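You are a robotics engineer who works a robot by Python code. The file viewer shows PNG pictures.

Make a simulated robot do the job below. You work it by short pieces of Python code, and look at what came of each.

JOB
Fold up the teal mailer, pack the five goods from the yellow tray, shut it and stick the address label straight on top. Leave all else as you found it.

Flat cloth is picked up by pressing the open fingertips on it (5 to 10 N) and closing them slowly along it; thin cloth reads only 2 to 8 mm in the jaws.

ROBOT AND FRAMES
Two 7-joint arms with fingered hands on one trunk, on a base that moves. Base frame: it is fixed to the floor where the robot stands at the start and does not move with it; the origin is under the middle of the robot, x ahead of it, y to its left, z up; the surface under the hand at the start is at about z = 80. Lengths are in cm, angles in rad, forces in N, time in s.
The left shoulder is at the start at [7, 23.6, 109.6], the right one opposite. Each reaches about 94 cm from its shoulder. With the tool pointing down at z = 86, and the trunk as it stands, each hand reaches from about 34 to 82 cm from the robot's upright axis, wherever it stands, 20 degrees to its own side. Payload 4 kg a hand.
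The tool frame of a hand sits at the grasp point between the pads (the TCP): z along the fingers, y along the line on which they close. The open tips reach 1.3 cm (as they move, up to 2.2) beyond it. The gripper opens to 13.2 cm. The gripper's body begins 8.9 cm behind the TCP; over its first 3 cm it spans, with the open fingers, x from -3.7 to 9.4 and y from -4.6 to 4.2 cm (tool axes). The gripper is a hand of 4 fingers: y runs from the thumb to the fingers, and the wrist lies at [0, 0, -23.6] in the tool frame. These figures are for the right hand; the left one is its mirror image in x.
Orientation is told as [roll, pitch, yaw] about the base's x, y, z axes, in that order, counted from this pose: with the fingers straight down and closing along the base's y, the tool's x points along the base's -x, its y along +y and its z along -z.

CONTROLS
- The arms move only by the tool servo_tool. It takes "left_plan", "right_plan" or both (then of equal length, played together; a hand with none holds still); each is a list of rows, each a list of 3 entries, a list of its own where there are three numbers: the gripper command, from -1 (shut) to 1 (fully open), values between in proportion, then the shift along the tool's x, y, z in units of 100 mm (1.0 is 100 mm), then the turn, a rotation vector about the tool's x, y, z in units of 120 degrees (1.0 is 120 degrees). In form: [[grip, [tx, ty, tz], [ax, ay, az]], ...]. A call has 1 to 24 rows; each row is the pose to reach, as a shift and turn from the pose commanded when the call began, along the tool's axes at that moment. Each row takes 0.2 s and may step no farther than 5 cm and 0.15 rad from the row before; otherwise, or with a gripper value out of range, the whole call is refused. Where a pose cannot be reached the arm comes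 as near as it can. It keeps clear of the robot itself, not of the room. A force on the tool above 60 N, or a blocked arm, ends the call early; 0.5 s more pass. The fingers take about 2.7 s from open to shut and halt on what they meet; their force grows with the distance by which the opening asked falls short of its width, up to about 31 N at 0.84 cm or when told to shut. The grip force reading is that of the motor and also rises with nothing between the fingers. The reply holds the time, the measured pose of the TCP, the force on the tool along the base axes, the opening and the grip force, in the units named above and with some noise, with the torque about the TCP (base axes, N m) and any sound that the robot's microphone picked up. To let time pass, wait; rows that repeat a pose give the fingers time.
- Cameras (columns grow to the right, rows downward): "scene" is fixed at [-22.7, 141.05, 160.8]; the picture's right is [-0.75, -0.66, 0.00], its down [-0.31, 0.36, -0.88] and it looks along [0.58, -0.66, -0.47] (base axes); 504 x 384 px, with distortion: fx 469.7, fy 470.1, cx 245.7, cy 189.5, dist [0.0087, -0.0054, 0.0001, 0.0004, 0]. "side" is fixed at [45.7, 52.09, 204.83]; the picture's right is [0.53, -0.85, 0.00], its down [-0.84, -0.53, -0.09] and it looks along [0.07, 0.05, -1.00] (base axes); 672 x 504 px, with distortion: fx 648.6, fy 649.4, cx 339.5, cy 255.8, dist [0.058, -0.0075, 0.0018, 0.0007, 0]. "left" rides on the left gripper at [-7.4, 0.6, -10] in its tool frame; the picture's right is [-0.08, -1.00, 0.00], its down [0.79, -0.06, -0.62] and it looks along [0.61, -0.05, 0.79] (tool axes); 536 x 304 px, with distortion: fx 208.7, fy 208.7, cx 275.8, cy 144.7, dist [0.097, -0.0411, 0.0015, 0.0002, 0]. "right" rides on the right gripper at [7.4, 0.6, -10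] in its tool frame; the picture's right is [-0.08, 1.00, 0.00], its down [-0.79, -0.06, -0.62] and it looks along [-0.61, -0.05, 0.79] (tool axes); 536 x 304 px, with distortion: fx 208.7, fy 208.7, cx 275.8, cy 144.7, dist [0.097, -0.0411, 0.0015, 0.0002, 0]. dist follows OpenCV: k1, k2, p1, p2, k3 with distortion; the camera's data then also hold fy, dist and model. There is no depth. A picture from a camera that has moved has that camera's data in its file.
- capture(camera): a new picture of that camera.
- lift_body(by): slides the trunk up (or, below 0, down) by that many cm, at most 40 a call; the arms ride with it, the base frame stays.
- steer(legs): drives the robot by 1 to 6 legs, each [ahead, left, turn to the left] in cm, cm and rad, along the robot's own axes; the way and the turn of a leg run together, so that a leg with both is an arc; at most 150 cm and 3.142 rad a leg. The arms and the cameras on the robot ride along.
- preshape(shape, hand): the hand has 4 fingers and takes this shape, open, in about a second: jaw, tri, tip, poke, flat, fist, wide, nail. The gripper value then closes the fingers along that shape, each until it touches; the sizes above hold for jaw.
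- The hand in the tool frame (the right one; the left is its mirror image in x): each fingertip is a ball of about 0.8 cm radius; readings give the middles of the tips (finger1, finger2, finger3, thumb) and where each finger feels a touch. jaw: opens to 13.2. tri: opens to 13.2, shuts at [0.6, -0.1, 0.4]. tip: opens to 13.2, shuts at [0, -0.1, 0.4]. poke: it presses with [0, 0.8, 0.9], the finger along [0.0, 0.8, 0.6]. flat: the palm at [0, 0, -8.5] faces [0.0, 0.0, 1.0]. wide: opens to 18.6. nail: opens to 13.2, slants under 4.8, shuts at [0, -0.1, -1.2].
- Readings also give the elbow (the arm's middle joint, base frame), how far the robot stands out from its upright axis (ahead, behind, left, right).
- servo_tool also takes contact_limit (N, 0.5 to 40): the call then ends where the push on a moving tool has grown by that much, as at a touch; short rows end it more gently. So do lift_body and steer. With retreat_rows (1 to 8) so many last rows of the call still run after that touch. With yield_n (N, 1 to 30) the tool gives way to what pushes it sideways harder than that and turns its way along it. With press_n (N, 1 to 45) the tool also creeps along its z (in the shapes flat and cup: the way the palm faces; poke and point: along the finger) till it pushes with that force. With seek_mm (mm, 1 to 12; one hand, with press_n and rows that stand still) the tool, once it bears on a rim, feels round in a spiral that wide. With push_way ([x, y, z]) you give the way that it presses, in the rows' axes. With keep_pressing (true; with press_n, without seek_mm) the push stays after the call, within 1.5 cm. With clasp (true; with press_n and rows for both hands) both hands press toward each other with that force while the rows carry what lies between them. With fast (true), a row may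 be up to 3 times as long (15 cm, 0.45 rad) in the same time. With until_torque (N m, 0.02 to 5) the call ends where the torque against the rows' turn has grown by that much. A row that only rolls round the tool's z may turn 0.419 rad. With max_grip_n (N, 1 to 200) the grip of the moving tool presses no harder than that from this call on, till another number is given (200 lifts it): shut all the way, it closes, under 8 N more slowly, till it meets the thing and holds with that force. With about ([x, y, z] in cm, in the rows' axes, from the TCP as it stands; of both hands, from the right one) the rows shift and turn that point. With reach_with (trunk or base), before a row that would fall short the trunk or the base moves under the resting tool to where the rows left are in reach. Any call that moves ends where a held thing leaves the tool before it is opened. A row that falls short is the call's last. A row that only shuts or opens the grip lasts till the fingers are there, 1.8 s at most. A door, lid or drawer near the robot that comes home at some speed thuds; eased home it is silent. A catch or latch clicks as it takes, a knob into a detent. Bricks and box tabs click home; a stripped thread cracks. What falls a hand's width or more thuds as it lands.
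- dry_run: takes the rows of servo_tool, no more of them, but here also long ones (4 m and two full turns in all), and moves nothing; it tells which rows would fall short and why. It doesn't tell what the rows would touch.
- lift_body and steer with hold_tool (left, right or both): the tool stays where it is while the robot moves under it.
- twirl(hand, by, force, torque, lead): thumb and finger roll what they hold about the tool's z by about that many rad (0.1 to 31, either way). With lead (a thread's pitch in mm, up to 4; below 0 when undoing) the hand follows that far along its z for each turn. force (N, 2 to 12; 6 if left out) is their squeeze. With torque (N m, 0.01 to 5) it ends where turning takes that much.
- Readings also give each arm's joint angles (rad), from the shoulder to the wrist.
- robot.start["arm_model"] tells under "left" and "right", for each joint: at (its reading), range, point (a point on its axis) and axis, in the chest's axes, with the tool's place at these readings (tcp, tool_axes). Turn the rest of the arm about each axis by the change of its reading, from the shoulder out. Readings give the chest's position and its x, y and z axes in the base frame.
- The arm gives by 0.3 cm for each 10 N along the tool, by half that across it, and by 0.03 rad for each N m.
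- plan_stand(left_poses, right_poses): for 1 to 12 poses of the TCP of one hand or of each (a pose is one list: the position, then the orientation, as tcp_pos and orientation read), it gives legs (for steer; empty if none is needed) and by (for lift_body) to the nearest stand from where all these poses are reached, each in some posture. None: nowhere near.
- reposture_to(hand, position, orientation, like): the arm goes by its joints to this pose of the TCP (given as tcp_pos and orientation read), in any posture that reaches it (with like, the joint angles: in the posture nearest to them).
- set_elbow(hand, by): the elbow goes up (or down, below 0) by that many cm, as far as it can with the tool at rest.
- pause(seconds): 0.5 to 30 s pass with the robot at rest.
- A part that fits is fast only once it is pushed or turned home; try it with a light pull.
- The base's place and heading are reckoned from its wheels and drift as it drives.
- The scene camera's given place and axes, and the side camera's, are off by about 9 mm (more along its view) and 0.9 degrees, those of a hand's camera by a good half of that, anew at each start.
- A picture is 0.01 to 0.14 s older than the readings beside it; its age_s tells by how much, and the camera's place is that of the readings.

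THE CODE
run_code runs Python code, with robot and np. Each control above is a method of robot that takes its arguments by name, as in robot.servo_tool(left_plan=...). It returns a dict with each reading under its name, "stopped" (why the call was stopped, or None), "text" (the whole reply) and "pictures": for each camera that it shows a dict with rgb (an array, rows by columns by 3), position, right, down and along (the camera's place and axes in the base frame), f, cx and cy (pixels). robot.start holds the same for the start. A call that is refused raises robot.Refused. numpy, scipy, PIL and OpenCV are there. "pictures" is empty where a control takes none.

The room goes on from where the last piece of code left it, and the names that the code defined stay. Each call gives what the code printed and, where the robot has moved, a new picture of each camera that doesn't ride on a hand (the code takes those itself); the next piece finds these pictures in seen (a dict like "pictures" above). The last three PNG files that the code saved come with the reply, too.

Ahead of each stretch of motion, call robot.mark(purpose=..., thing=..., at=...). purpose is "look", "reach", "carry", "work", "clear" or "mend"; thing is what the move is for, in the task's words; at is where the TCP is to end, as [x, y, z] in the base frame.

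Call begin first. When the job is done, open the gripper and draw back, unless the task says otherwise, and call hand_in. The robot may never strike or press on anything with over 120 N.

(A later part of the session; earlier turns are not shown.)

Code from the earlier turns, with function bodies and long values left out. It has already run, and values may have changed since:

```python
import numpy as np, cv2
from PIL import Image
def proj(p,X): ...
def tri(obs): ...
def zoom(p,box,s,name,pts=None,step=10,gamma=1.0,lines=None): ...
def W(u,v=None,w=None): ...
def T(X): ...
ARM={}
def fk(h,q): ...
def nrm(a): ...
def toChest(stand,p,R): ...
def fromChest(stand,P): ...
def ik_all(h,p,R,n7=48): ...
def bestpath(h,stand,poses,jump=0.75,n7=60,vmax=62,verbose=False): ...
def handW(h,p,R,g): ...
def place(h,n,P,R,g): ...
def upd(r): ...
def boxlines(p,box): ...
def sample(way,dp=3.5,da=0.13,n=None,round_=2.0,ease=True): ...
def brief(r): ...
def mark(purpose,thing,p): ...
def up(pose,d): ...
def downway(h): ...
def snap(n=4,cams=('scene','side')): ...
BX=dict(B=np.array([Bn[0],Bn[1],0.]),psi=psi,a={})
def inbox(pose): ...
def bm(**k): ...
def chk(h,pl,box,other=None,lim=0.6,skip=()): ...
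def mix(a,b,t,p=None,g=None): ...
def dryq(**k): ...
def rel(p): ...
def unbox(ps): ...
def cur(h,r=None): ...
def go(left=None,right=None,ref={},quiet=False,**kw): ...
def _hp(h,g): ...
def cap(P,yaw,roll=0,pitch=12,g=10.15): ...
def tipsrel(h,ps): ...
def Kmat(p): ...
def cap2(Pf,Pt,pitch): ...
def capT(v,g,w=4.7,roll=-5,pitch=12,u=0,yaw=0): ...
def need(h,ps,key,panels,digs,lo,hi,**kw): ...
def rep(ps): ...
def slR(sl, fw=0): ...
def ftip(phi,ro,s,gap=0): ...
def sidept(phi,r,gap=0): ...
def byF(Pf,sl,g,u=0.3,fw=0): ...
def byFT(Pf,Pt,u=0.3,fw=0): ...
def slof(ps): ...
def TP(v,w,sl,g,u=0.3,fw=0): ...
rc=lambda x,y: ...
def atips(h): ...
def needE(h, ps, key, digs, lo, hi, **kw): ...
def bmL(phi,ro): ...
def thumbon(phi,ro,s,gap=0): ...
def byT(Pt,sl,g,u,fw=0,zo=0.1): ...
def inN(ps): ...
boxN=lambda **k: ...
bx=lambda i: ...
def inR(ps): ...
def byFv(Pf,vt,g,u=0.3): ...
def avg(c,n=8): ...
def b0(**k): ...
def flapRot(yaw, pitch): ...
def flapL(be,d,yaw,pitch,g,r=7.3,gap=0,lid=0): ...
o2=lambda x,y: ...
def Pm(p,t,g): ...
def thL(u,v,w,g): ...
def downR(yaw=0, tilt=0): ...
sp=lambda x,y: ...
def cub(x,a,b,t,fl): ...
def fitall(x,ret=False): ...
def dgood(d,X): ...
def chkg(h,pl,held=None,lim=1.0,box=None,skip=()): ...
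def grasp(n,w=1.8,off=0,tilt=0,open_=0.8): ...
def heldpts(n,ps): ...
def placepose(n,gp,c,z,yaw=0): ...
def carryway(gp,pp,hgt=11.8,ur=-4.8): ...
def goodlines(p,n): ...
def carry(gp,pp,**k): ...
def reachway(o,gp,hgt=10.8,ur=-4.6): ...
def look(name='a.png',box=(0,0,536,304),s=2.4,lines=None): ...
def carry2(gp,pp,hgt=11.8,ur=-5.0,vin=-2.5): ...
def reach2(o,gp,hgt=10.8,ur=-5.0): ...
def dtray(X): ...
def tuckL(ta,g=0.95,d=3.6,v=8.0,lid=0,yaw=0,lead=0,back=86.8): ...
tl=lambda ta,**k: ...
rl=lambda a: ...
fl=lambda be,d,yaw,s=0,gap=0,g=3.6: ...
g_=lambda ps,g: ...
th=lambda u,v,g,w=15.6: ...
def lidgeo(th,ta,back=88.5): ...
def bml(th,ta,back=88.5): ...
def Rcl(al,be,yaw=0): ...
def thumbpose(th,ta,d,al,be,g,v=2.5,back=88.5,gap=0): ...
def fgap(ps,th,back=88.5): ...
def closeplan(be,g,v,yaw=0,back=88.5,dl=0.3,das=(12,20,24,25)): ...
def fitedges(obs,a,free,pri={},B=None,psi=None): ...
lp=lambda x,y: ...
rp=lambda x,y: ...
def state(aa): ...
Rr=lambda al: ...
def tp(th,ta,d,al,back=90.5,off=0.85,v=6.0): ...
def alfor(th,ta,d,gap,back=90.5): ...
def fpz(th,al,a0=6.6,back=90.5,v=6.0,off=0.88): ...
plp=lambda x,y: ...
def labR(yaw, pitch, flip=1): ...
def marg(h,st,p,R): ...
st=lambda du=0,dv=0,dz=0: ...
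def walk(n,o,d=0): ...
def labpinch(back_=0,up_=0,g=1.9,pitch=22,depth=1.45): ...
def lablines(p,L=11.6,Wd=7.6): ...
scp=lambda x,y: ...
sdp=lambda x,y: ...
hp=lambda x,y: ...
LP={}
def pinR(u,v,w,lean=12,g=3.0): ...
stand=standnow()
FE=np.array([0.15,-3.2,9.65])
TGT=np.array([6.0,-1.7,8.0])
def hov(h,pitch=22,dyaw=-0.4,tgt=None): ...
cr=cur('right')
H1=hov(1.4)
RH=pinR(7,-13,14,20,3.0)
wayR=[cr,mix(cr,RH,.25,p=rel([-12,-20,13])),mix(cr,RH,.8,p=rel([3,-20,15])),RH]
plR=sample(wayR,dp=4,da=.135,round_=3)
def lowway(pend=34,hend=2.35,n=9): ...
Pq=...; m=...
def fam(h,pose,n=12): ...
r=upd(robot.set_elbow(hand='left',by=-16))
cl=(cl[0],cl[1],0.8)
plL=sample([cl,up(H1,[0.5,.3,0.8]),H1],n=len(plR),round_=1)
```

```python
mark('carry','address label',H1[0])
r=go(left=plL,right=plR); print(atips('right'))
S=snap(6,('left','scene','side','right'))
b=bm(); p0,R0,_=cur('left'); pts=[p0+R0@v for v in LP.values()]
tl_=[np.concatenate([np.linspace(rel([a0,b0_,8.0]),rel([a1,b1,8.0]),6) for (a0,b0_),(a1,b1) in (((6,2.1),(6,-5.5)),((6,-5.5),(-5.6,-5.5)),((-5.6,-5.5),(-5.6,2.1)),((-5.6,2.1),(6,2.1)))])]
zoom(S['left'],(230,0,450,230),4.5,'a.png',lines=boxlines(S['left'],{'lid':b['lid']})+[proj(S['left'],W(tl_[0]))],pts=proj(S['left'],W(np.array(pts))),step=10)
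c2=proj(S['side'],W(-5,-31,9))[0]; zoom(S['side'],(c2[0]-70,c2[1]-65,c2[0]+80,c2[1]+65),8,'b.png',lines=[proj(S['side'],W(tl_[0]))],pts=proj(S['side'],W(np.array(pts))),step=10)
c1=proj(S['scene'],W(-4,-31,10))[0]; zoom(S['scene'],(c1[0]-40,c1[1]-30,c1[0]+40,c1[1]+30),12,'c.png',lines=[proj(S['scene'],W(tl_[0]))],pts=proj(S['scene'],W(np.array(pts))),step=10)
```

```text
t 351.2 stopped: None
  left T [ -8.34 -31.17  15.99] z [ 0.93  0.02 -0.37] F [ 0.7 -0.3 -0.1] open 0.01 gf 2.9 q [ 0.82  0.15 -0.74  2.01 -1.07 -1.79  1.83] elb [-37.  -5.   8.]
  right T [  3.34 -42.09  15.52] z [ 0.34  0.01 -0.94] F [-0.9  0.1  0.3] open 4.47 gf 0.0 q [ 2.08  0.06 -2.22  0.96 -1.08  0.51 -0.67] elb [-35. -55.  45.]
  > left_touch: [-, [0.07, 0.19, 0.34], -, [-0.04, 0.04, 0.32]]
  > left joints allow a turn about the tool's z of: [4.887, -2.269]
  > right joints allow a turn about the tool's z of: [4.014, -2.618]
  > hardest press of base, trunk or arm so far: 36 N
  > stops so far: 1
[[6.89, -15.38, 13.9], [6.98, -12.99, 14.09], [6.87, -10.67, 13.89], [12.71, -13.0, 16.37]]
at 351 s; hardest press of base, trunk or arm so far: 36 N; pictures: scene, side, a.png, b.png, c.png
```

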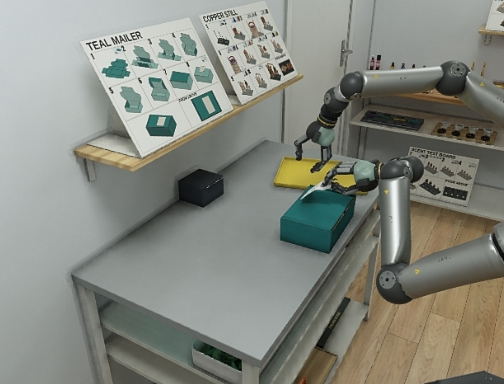

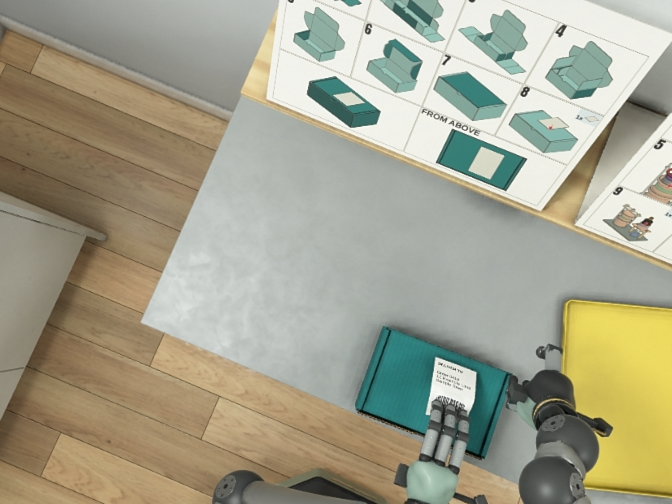

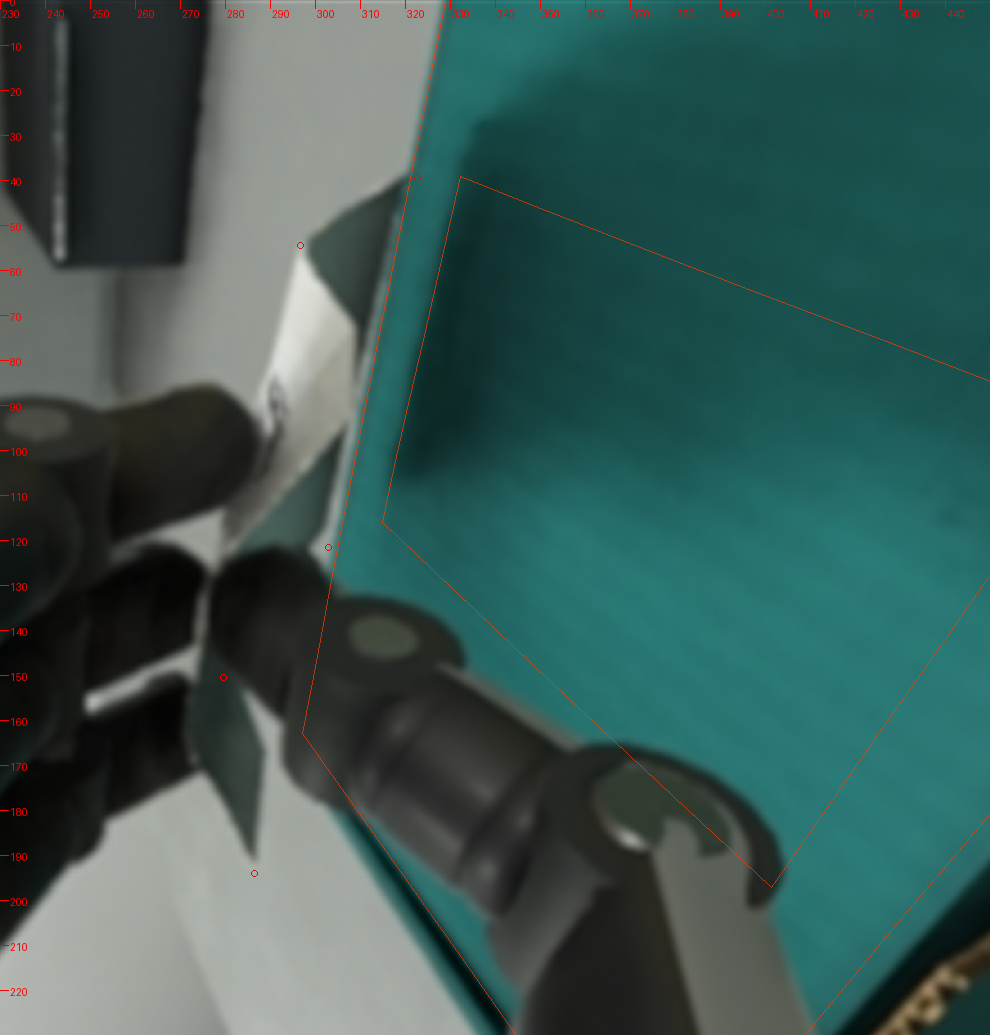

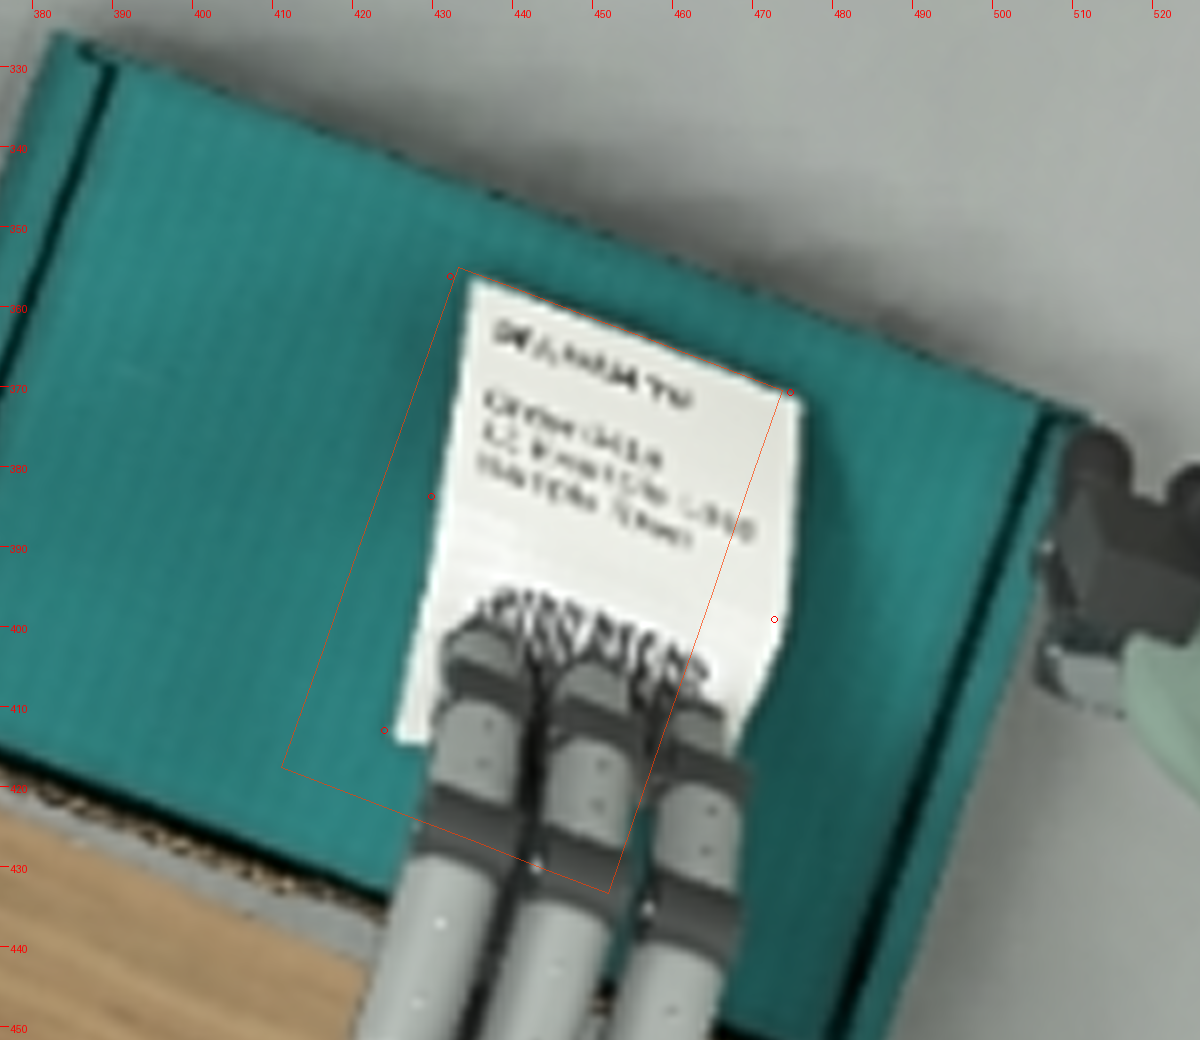

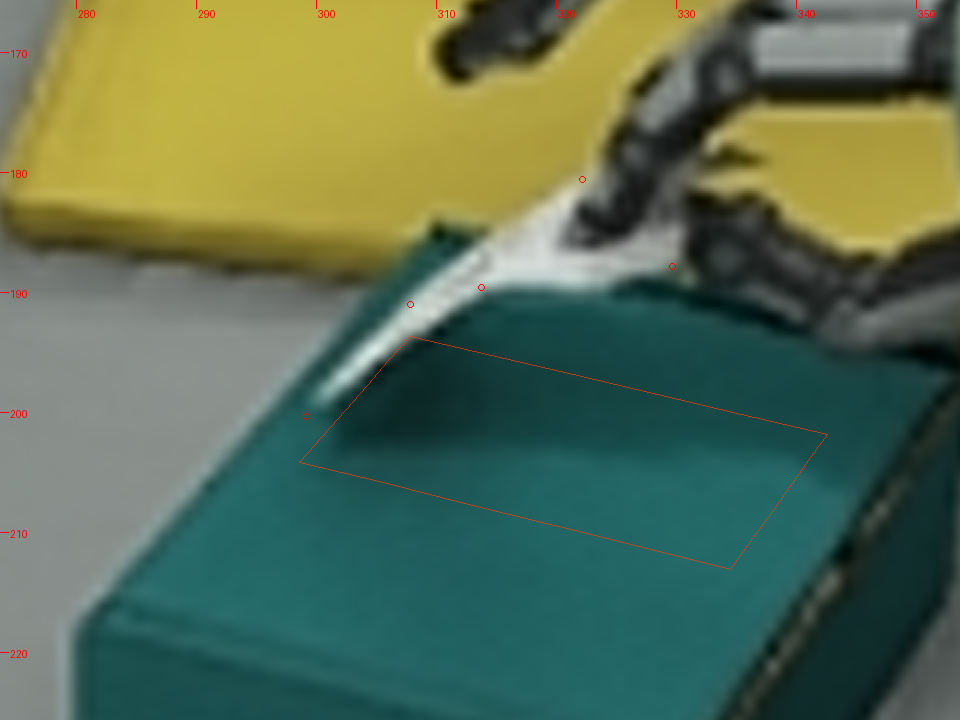

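```python
def edgefit(p,w,a,b_,half=0.5,n=25,fn=None,sign=0):
    img=(p['rgbf'] if 'rgbf' in p else p['rgb'].astype(np.float32)); g=(fn(img) if fn else img[...,0]).astype(np.float32)
    a=rel([*a,w]); b_=rel([*b_,w]); t=nrm(b_-a); nn=np.array([-t[1],t[0],0]); ss=np.linspace(-half,half,81); P=[]
    for s in np.linspace(0,1,n):
        X=a+(b_-a)*s+ss[:,None]*nn; uv=proj(p,W(X)).astype(np.float32); pr=cv2.remap(g,uv[None,:,0],uv[None,:,1],cv2.INTER_CUBIC)[0]
        d=np.gradient(pr); d=np.abs(d) if not sign else np.maximum(d*sign,0); k=d.argmax(); wt=np.where(np.abs(np.arange(81)-k)<14,d,0)**2
        P.append(unbox(((X*wt[:,None]).sum(0)/wt.sum(),np.eye(3),0))[0][:2])
    P=np.array(P); c=P.mean(0); V=np.linalg.svd(P-c)[2][0]; ang=(np.degrees(np.arctan2(V[1],V[0]))+45)%90-45
    return c.round(2),round(float(ang),2),round(float(np.std((P-c)@np.array([-V[1],V[0]]))),3)
Ps=S['side']
print('lid back',edgefit(Ps,8.0,(7.85,-9),(7.85,9.5),fn=lambda i:i[...,0]))
print('lid front',edgefit(Ps,7.9,(-7.2,3.5),(-7.2,10),half=.4,fn=lambda i:i[...,1]))
print('label far',edgefit(Ps,9.45,(6.0,-4.8),(6.0,1.6)))
scp=lambda x,y:np.array([c1[0]-40+x/12,c1[1]-30+y/12]); sdp=lambda x,y:np.array([c2[0]-70+x/8,c2[1]-65+y/8]); hp=lambda x,y:np.array([230+x/4.5,y/4.5])
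for k,o in {'farR':[(S['left'],hp(412,174)),(Ps,sdp(806,398))],'farL':[(S['left'],hp(322,535)),(Ps,sdp(469,277)),(S['scene'],scp(312,408))],'nearL':[(S['left'],hp(256,863)),(Ps,sdp(392,742))],'midR':[(S['left'],hp(305,243)),(Ps,sdp(785,640))]}.items():
    X,e=tri(o); print(k,unbox((T(X),np.eye(3),0))[0].round(2),np.round(e,2))
print(unbox(cur('left'))[0].round(2),atips('left'))
```

```text
lid back (array([7.91, 0.25]), 0.07, 0.05)
lid front (array([-7.37,  6.75]), 0.31, 0.019)
label far (array([ 5.96, -1.6 ]), 0.31, 0.023)
farR [ 6.01 -5.67  9.16] [0.11 0.11]
farL [5.84 2.09 9.7 ] [0.05 0.07 0.1 ]
nearL [-3.39  1.34 15.79] [0.07 0.07]
midR [ 1.21 -5.84 13.88] [0.09 0.09]
[-1.69 -1.72 15.99] [[-1.12, -4.0, 16.31], [-0.97, -1.69, 16.6], [-1.18, 0.55, 16.35], [-1.69, -1.72, 15.22]]
at 351 s; hardest press of base, trunk or arm so far: 36 N; pictures: none, as the robot has not moved
```

```python
lw=lowway(31,2.95); pl=[hov(0.7),hov(0.1)]+lw
mark('carry','address label',pl[-1][0])
r=go(left=pl,ref={'left':H1},contact_limit=6); print(atips('left'))
def views():
    global S,c1,c2
    S=snap(5,('left','scene','side','right')); b=bm()
    zoom(S['left'],(200,0,420,230),4.5,'a.png',lines=[proj(S['left'],W(tl_[0]))],step=10)
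    c2=proj(S['side'],W(-5,-31,9))[0]; zoom(S['side'],(c2[0]-70,c2[1]-65,c2[0]+80,c2[1]+65),8,'b.png',lines=[proj(S['side'],W(tl_[0]))],step=10)
    c1=proj(S['scene'],W(-4,-31,10))[0]; im=Image.new('RGB',(1072,1328))
    im.paste(zoom(S['scene'],(c1[0]-40,c1[1]-30,c1[0]+40,c1[1]+30),12,None,lines=[proj(S['scene'],W(tl_[0]))],step=10),(0,0)); im.paste(zoom(S['right'],(0,0,536,304),2,None,lines=[proj(S['right'],W(tl_[0]))],step=20),(0,720)); im.save('c.png')
views()
```

```text
t 354.7 stopped: None
  left T [-10.4  -31.36  10.94] z [ 0.86  0.02 -0.51] F [-0.8 -0.4 -0.5] open 0.01 gf 2.5 q [ 0.66  0.07 -0.64  2.01 -1.04 -1.82  1.69] elb [-40.  -7.   3.]
  right T [  3.34 -42.06  15.56] z [ 0.34  0.01 -0.94] F [-0.2 -0.3  0.7] open 4.47 gf 0.1 q [ 2.08  0.06 -2.22  0.96 -1.08  0.51 -0.67] elb [-35. -55.  45.]
  > left_touch: [-, [0.0, 0.21, 0.44], -, [0.05, 0.07, 0.46]]
  > left joints allow a turn about the tool's z of: [4.712, -2.443]
  > hardest press of base, trunk or arm so far: 36 N
  > stops so far: 1
[[-3.15, -4.12, 11.17], [-2.95, -1.81, 11.43], [-3.19, 0.43, 11.21], [-3.88, -1.83, 10.18]]
at 355 s; hardest press of base, trunk or arm so far: 36 N; pictures: scene, side, a.png, b.png, c.png
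```

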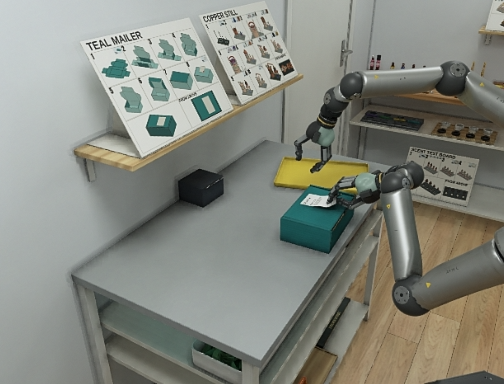

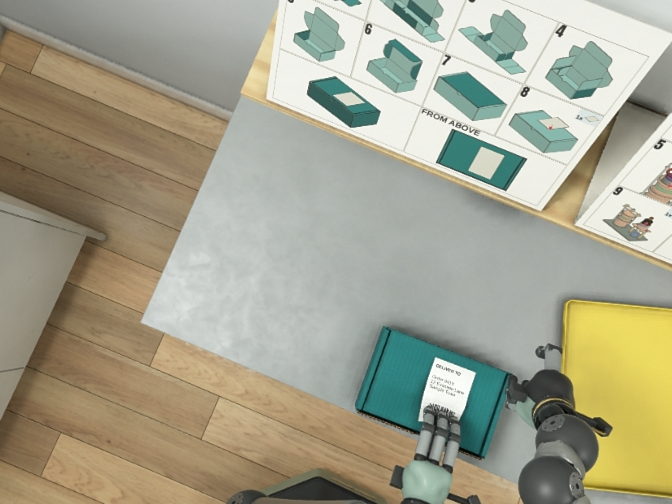

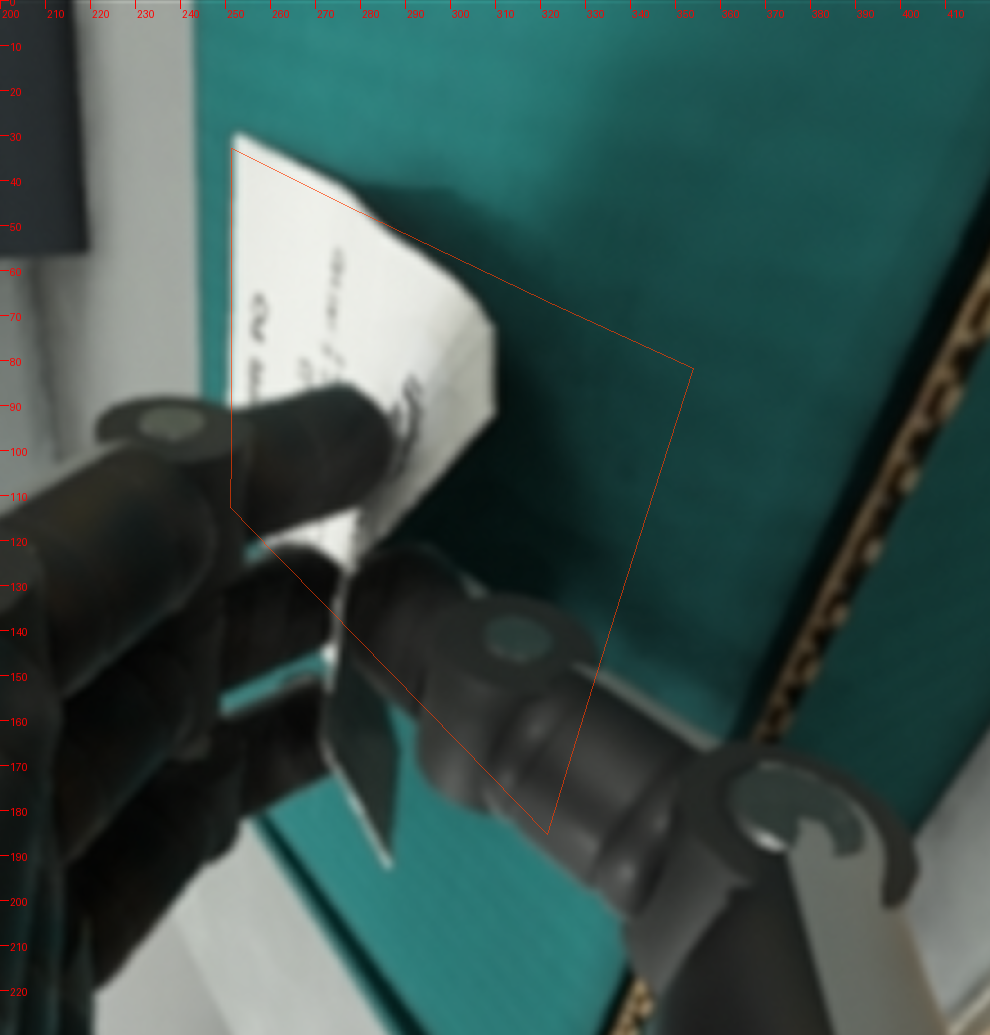

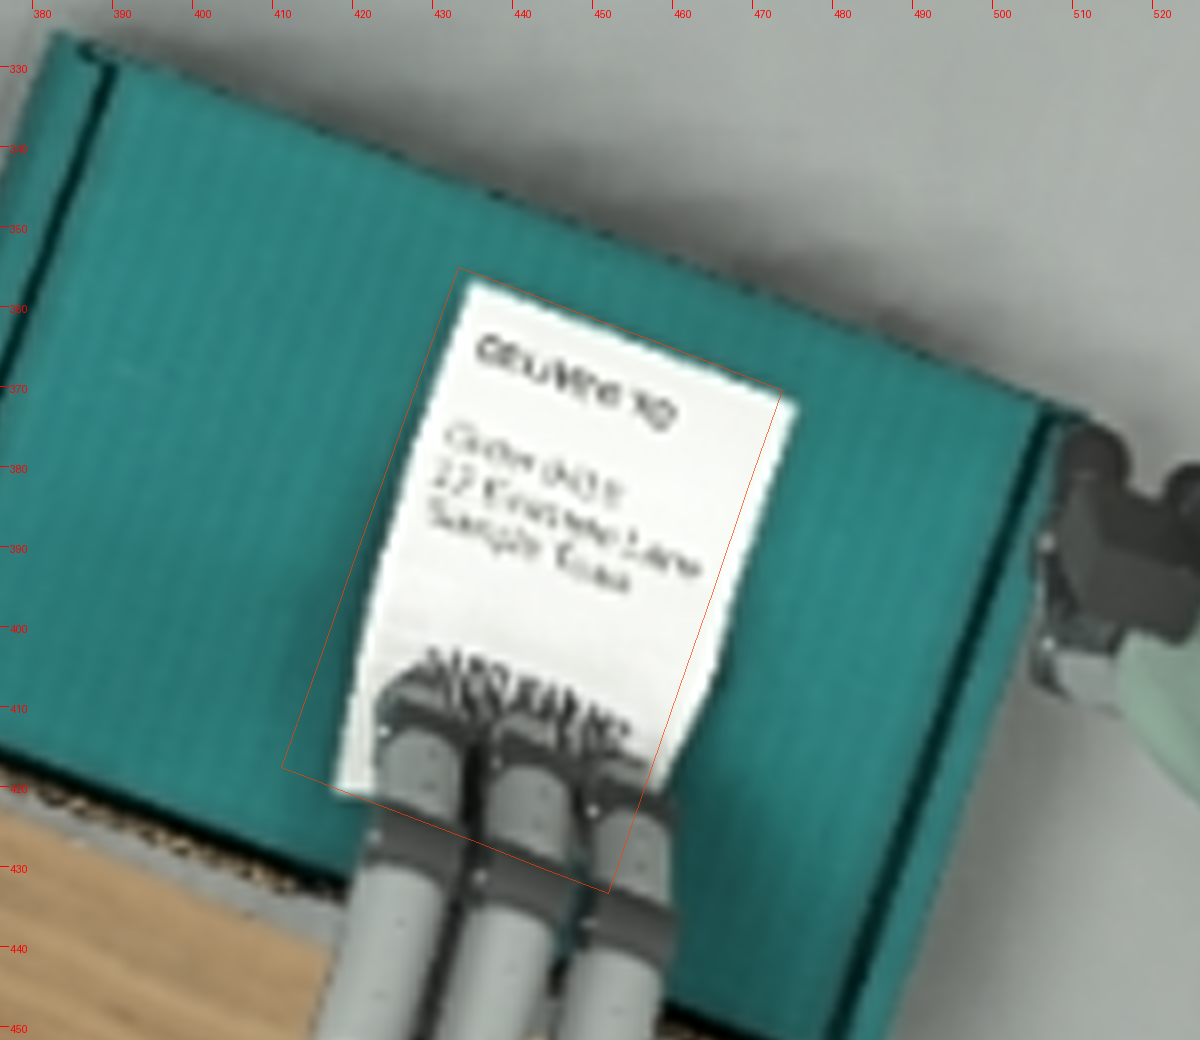

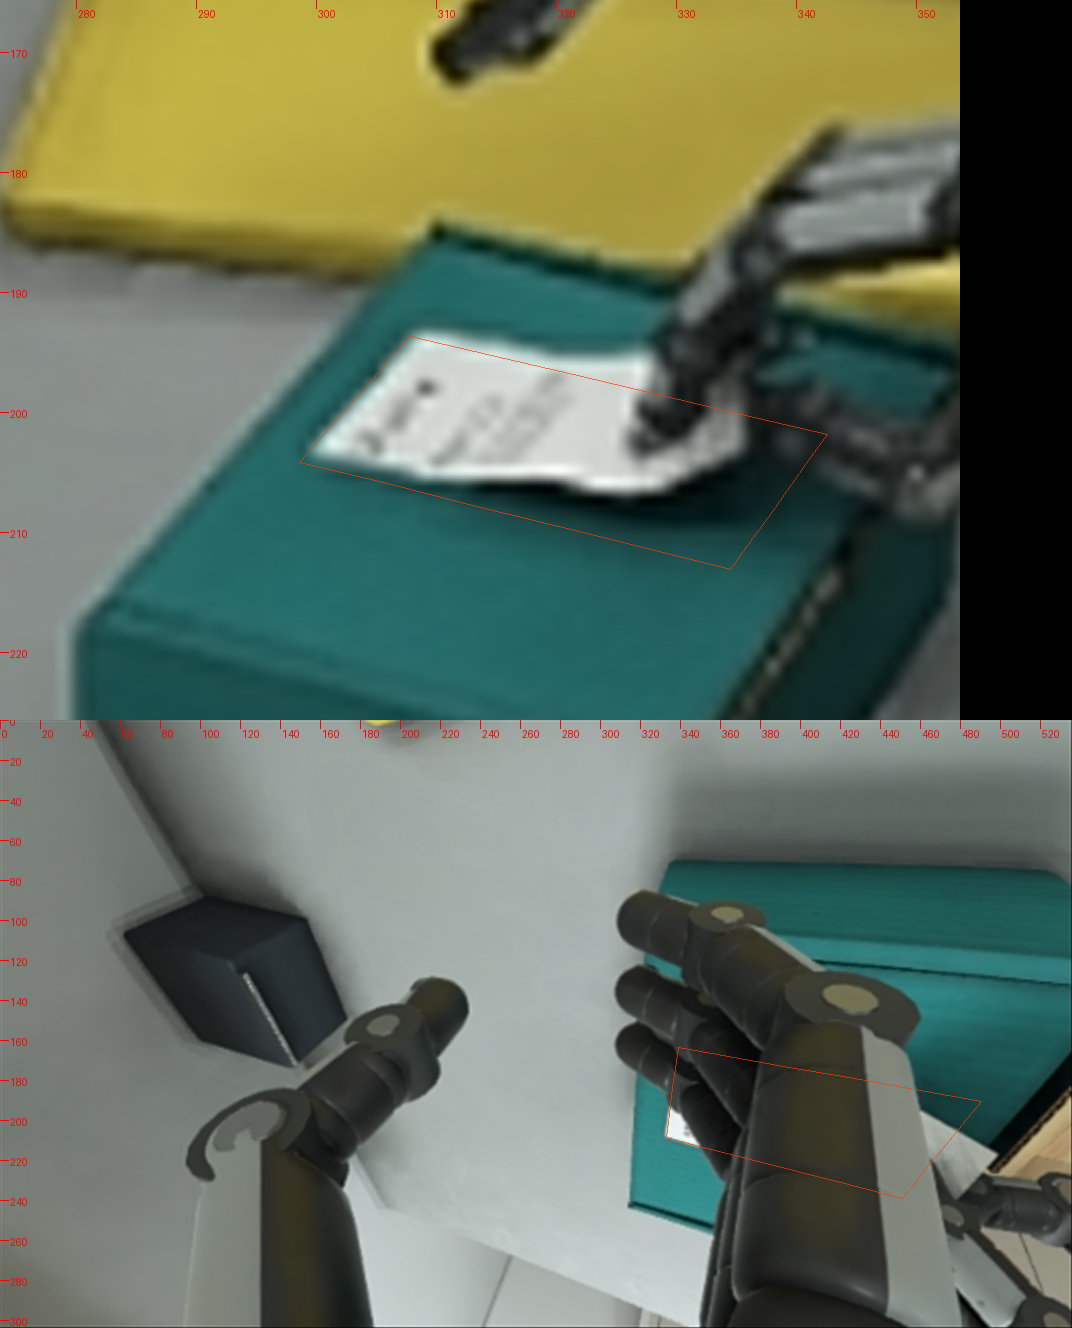

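```python
Ps=S['side']
print('label far',edgefit(Ps,8.05,(5.85,-5.2),(5.85,1.1)),'left',edgefit(Ps,8.05,(5.3,1.7),(2.5,1.7)),'right',edgefit(Ps,8.05,(5.3,-5.9),(2.5,-5.9)))
VL=-2.08
cr=cur('right'); PP0=pinR(4.95,VL+0.85,8.85+0.55,20)
pl=sample([cr,pinR(5.3,VL-1.0,12.5,20),PP0],dp=3.2,round_=2)
chk('right',pl,bm(),other=handW('left',*cur('left')),lim=1.5); print(dryq(right=pl))
mark('reach','address label',PP0[0])
r=go(right=pl,contact_limit=5); print(atips('right'))
c0=cur('right'); q=up(c0,-0.25); mark('work','address label',q[0])
r=go(right=[q]*4,press_n=6,push_way=downway('right'),keep_pressing=True); print(atips('right'))
views()
```

```text
label far (array([ 5.83, -2.05]), -0.08, 0.018) left (array([3.9 , 1.74]), -0.02, 0.016) right (array([ 3.9, -5.9]), 0.63, 0.016)
right 6 rows; near: [(0.6, 5, 'fcT', 'lid'), (0.6, 5, 'fmT', 'lid'), (0.6, 5, 'foT', 'lid'), (1.0, 5, 'fc', 'lid'), (1.0, 5, 'fm', 'lid'), (1.0, 5, 'fo', 'lid')]
every row is in reach
t 360.5 stopped: None
  left T [-10.4  -31.34  10.94] z [ 0.86  0.02 -0.51] F [0.3 0.1 0.3] open 0.01 gf 2.8 q [ 0.66  0.07 -0.64  2.01 -1.04 -1.82  1.69] elb [-40.  -7.   3.]
  right T [  1.04 -30.34  10.76] z [ 0.34  0.01 -0.94] F [0.1 0.2 0.9] open 4.47 gf 0.1 q [ 2.   -0.14 -2.16  0.91 -1.1   0.42 -0.51] elb [-34. -48.  42.]
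  > left_touch: [-, [0.01, 0.19, 0.37], -, [0.02, 0.1, 0.45]]
  > right joints allow a turn about the tool's z of: [3.84, -2.793]
  > hardest press of base, trunk or arm so far: 36 N
  > stops so far: 1
[[4.99, -3.57, 9.14], [5.09, -1.18, 9.32], [4.98, 1.14, 9.11], [10.8, -1.17, 11.63]]
t 361.8 stopped: None
  left T [-10.42 -31.32  10.96] z [ 0.86  0.02 -0.51] F [ 0.3 -0.2 -0.2] open 0.01 gf 3.1 q [ 0.66  0.07 -0.64  2.01 -1.04 -1.82  1.69] elb [-40.  -7.   4.]
  right T [  0.91 -30.38  10.42] z [ 0.34  0.01 -0.94] F [-1.9 -0.2  5.9] open 4.46 gf 0.1 q [ 1.99 -0.14 -2.16  0.91 -1.1   0.42 -0.51] elb [-34. -48.  42.]
  > left_mean force: [0.7, 0.1, -0.32]
  > left_touch: [-, [-0.07, 0.2, 0.48], -, [-0.06, 0.04, 0.4]]
  > right_mean force: [-1.58, -0.8, 5.64]
  > right_touch: [[2.2, 3.05, 1.39], [-0.3, 2.87, 1.37], [-2.24, 2.96, 1.48], -]
  > right joints allow a turn about the tool's z of: [3.84, -2.793]
  > hardest press of base, trunk or arm so far: 36 N
  > stops so far: 1
[[4.97, -3.54, 9.02], [4.95, -1.22, 8.99], [4.92, 0.99, 8.93], [10.67, -1.21, 11.28]]
at 362 s; hardest press of base, trunk or arm so far: 36 N; pictures: scene, side, a.png, b.png, c.png
```

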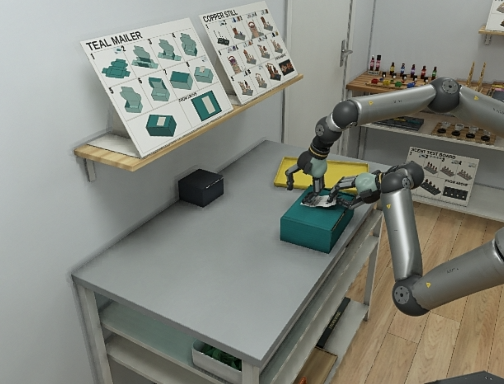

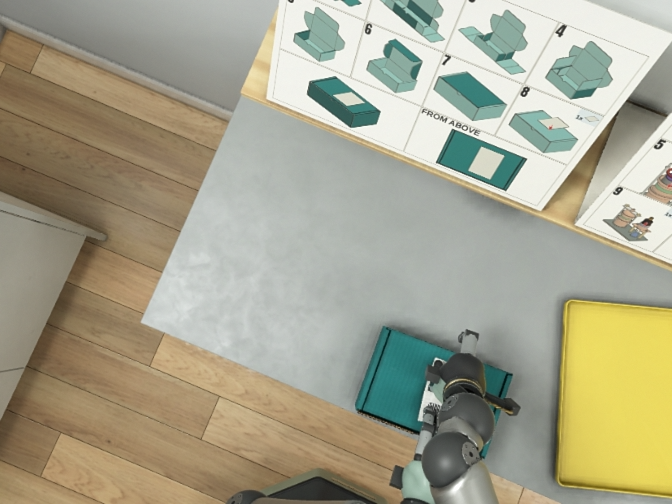

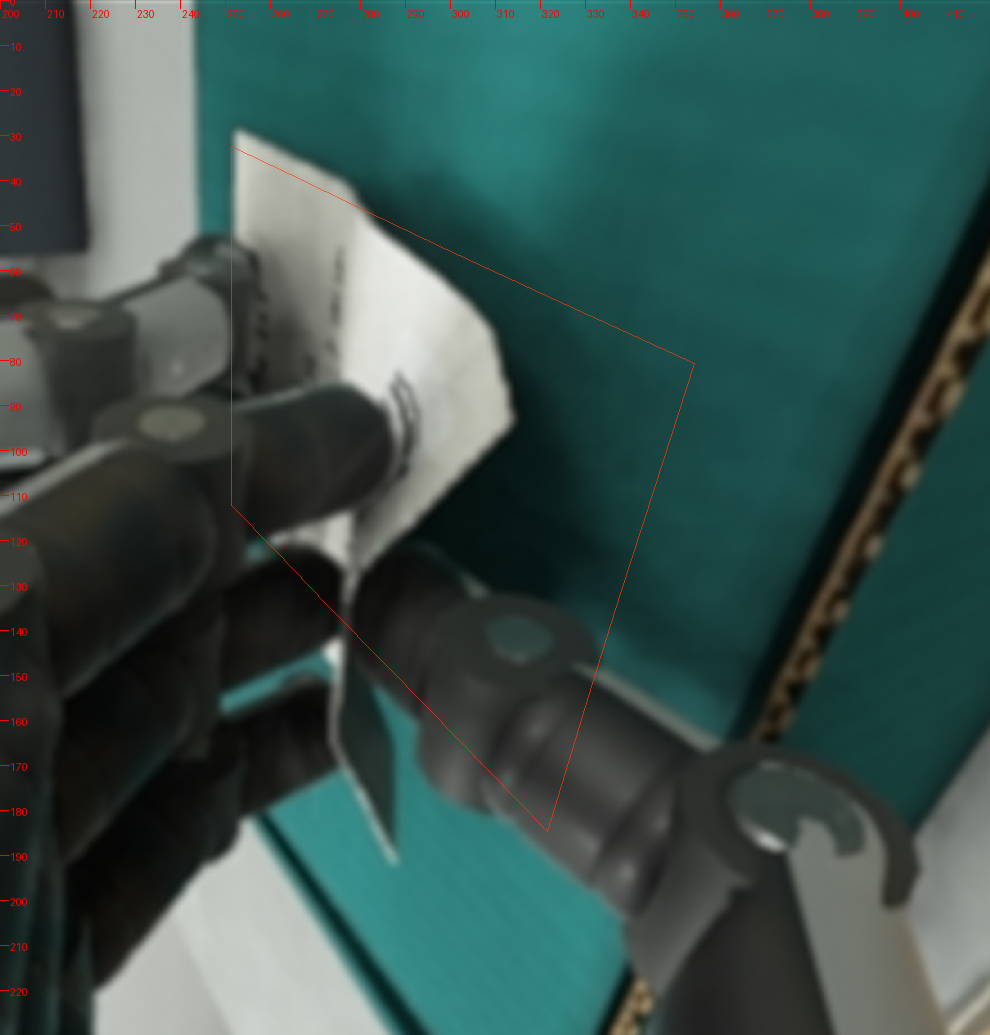

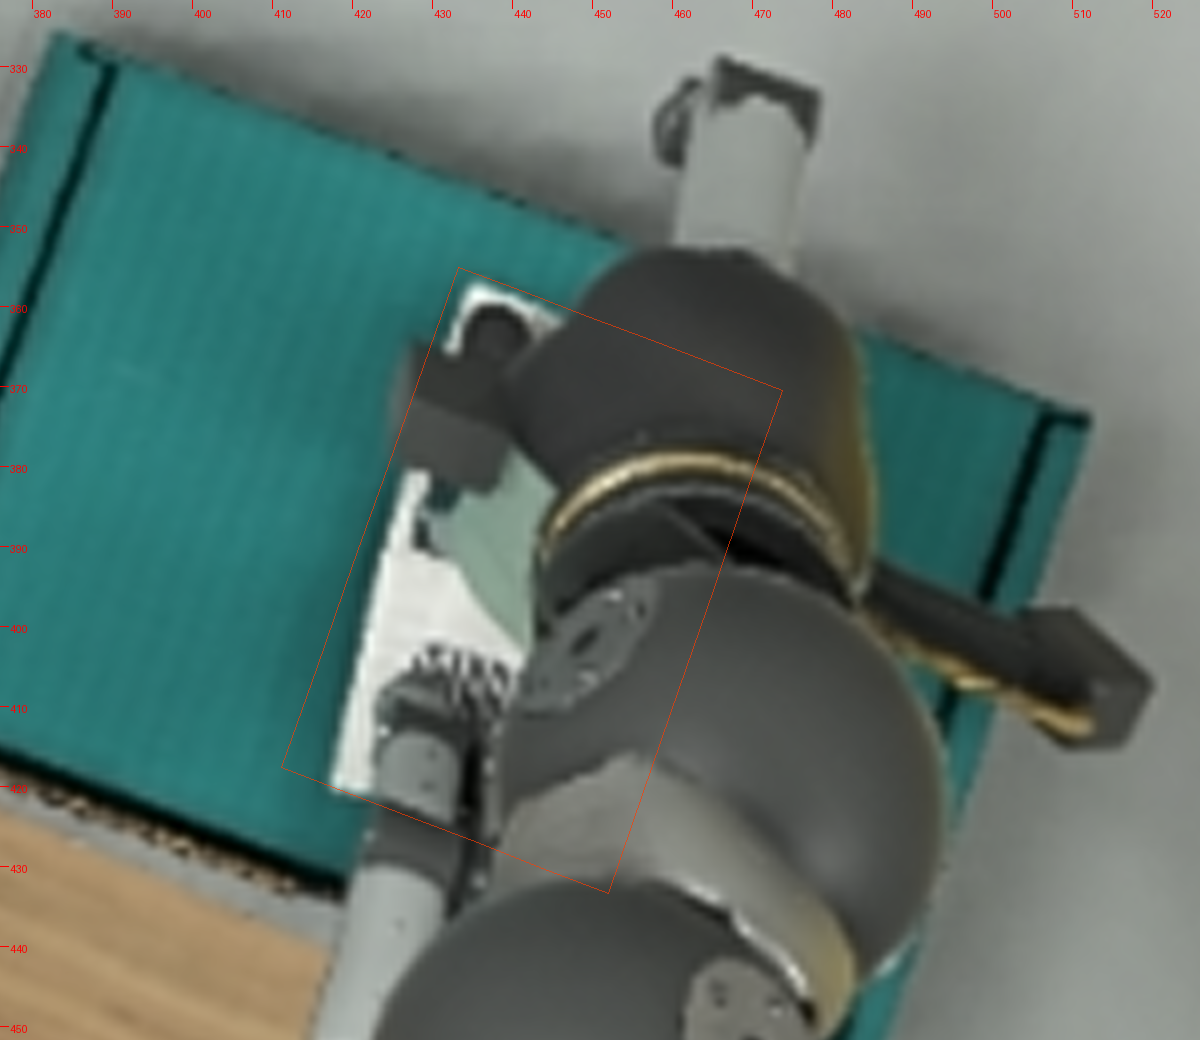

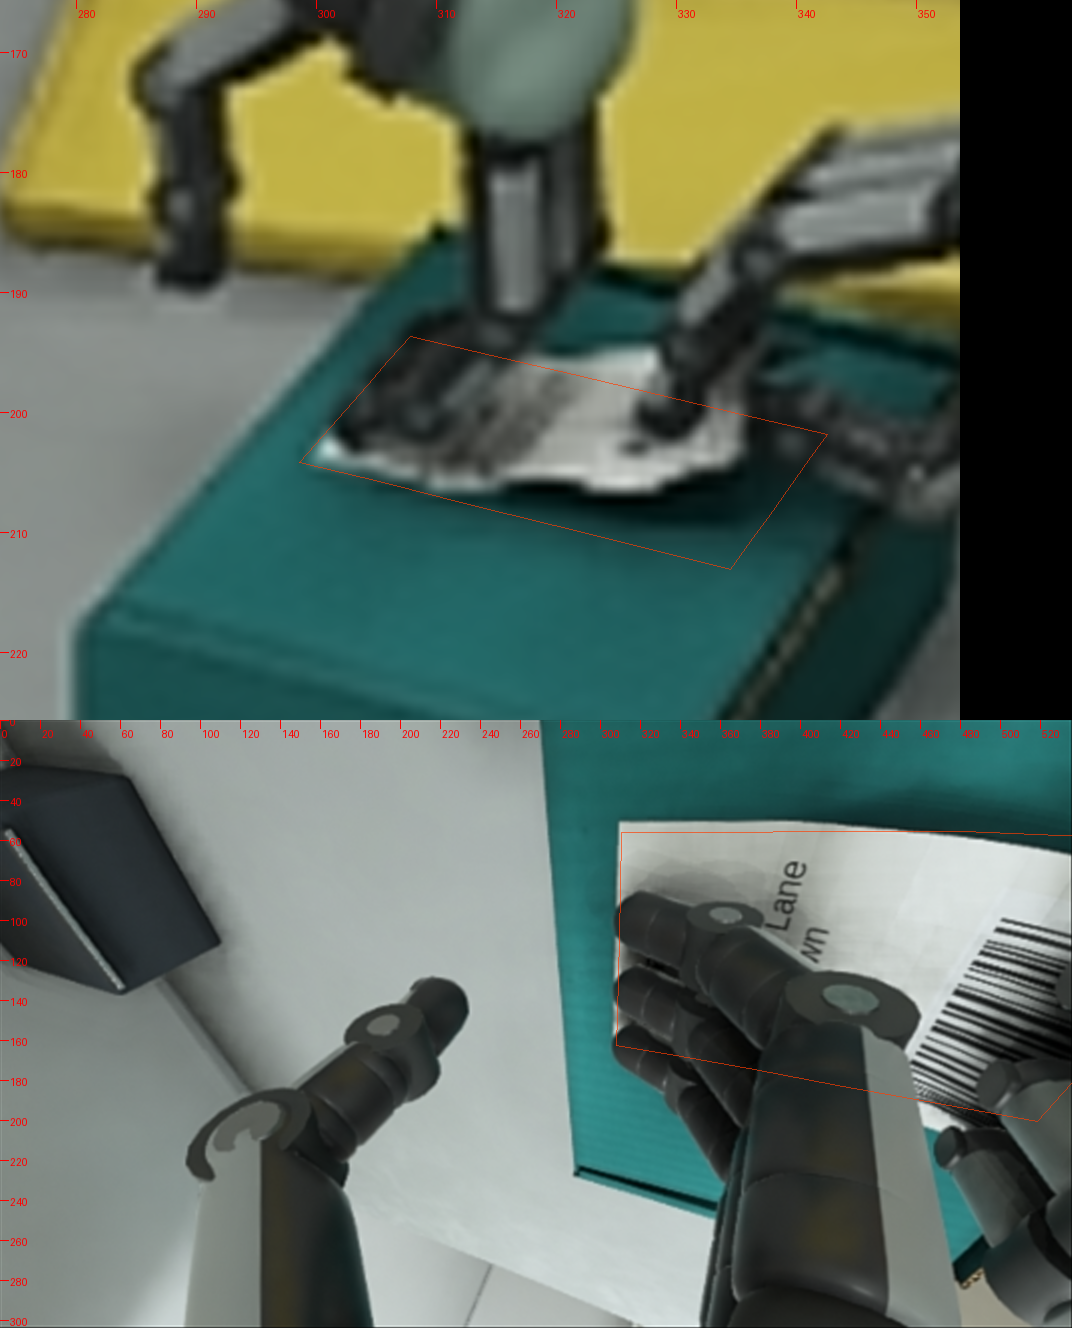

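```python
cl=cur('left'); o=(cl[0]+[0,0,0.25],cl[1],1.5)
out1=up(o,rel([-3.6,0,0.15])-rel([0,0,0]))
for yaw,pt,u,v in ((0,45,-5.6,7.5),(-15,45,-5.6,7.5),(-30,45,-5.6,7.5),(-45,45,-5.6,8),(-30,40,-6,7.5),(-45,40,-5.8,9)):
    hl=inbox(place('left','th',[u,v,8.0+0.8],labR(yaw,pt),1.5))
    pl=sample([o,out1,mix(out1,hl,.7,p=hl[0]+[-1.5,-1.5,2]),hl],dp=3,da=.13)
    m,Pq=bestpath('left',stand,[(p,R) for p,R,g in pl],n7=120); print(yaw,pt,len(pl),m,Pq[-1].round(2) if m else '',dryq(left=pl))
    chk('left',[hl,hl],bm(),other=lambda i:handW('right',*pinR(-5.3,VL+(0.85,-0.85)[i],8.85,20)),lim=1.0,skip=(('thT','lid'),))
```

```text
0 45 6 0.1532305042016806 [ 2.38  0.19 -2.38  2.13 -0.9  -0.35 -2.85] every row is in reach
left 2 rows; near: [(0.0, 0, 'th', 'lid'), (0.0, 0, 'th', 'tuck'), (-0.0, 1, 'cam', 'other.palm'), (0.1, 0, 'th', 'front'), (0.7, 1, 'cam', 'other.fo'), (0.8, 0, 'cam', 'other.fm'), (0.8, 0, 'thT', 'tuck'), (1.2, 0, 'palm', 'other.palm'), (1.5, 0, 'fc', 'other.palm'), (1.9, 0, 'palm', 'other.fo')]
-15 45 6 0.2047554136008726 [ 0.36 -0.17 -0.14  2.19 -0.36 -1.8   0.28] every row is in reach
left 2 rows; near: [(0.0, 0, 'th', 'lid'), (0.0, 0, 'th', 'tuck'), (0.1, 0, 'th', 'front'), (0.8, 0, 'thT', 'tuck'), (1.7, 0, 'cam', 'other.palm')]
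-30 45 7 0.17612783466903736 [ 0.37 -0.2  -0.14  2.18  0.28 -1.83 -0.53] every row is in reach
left 2 rows; near: [(0.0, 0, 'th', 'lid'), (0.1, 0, 'th', 'tuck'), (0.2, 0, 'th', 'front'), (0.8, 0, 'thT', 'tuck')]
-45 45 9 0.03574087774476875 [ 0.45 -0.32  0.03  2.11  0.43 -1.97 -1.03] every row is in reach
left 2 rows; near: [(0.0, 0, 'th', 'lid'), (0.1, 0, 'th', 'tuck'), (0.4, 0, 'th', 'front'), (0.7, 0, 'th', 'innerL'), (0.7, 0, 'th', 'spineL'), (0.8, 0, 'th', 'dustL'), (0.8, 0, 'thT', 'tuck'), (1.0, 0, 'th', 'sideL')]
-30 40 7 0.21390974941539892 [ 0.33 -0.14 -0.23  2.23  0.58 -1.76 -0.73] every row is in reach
left 2 rows; near: [(-0.1, 0, 'th', 'front'), (-0.1, 0, 'th', 'lid'), (-0.1, 0, 'th', 'tuck'), (0.5, 0, 'thT', 'tuck')]
-45 40 9 0.05275326945591341 [ 0.42 -0.32  0.04  2.15  0.63 -1.95 -1.24] every row is in reach
left 2 rows; near: [(-0.1, 0, 'th', 'lid'), (-0.1, 0, 'th', 'tuck'), (0.1, 0, 'th', 'front'), (0.1, 0, 'th', 'innerL'), (0.1, 0, 'th', 'spineL'), (0.2, 0, 'th', 'sideL'), (0.3, 0, 'th', 'dustL'), (0.4, 0, 'th', 'earFL'), (0.7, 0, 'thT', 'tuck')]
at 362 s; hardest press of base, trunk or arm so far: 36 N; pictures: scene, side
```

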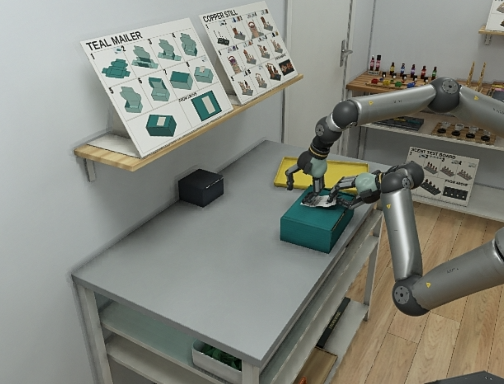

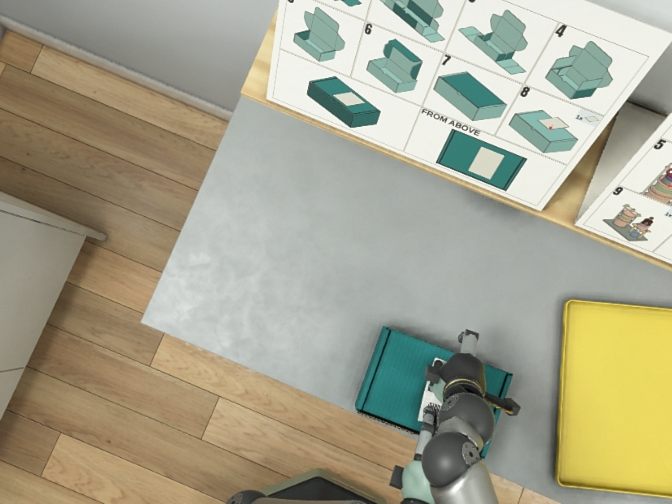

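```python
dU=rel([1,0,0])-rel([0,0,0])
pl=[o,o,up(o,-0.6*dU),up(o,-1.6*dU),up(o,-2.7*dU+[0,0,.1]),up(o,-3.6*dU+[0,0,.2])]
mark('clear','address label',pl[-1][0])
r=go(left=pl); print(atips('left')); OUT=pl[-1]
views()
```

```text
t 364.2 stopped: None
  left T [-14.01 -31.62  11.48] z [ 0.86  0.02 -0.51] F [ 0.4 -0.1 -0.4] open 1.37 gf 0.0 q [ 0.58  0.03 -0.64  2.11 -1.01 -1.92  1.63] elb [-42.  -8.   2.]
  right T [  0.96 -30.38  10.38] z [ 0.34  0.01 -0.94] F [-0.7 -1.3  5.7] open 4.46 gf 0.1 q [ 1.99 -0.14 -2.16  0.91 -1.09  0.42 -0.51] elb [-34. -47.  42.]
  > left_touch: [-, -, -, [-0.01, -0.86, 0.22]]
  > right_touch: [-, [-0.04, 3.0, 1.47], [-2.22, 3.02, 1.52], -]
  > left joints allow a turn about the tool's z of: [2.269, -1.571]
  > hardest press of base, trunk or arm so far: 36 N
  > stops so far: 1
[[-6.23, -4.27, 12.54], [-6.22, -1.97, 12.5], [-6.09, 0.33, 12.42], [-7.81, -1.94, 9.91]]
at 364 s; hardest press of base, trunk or arm so far: 36 N; pictures: scene, side, a.png, b.png, c.png
```

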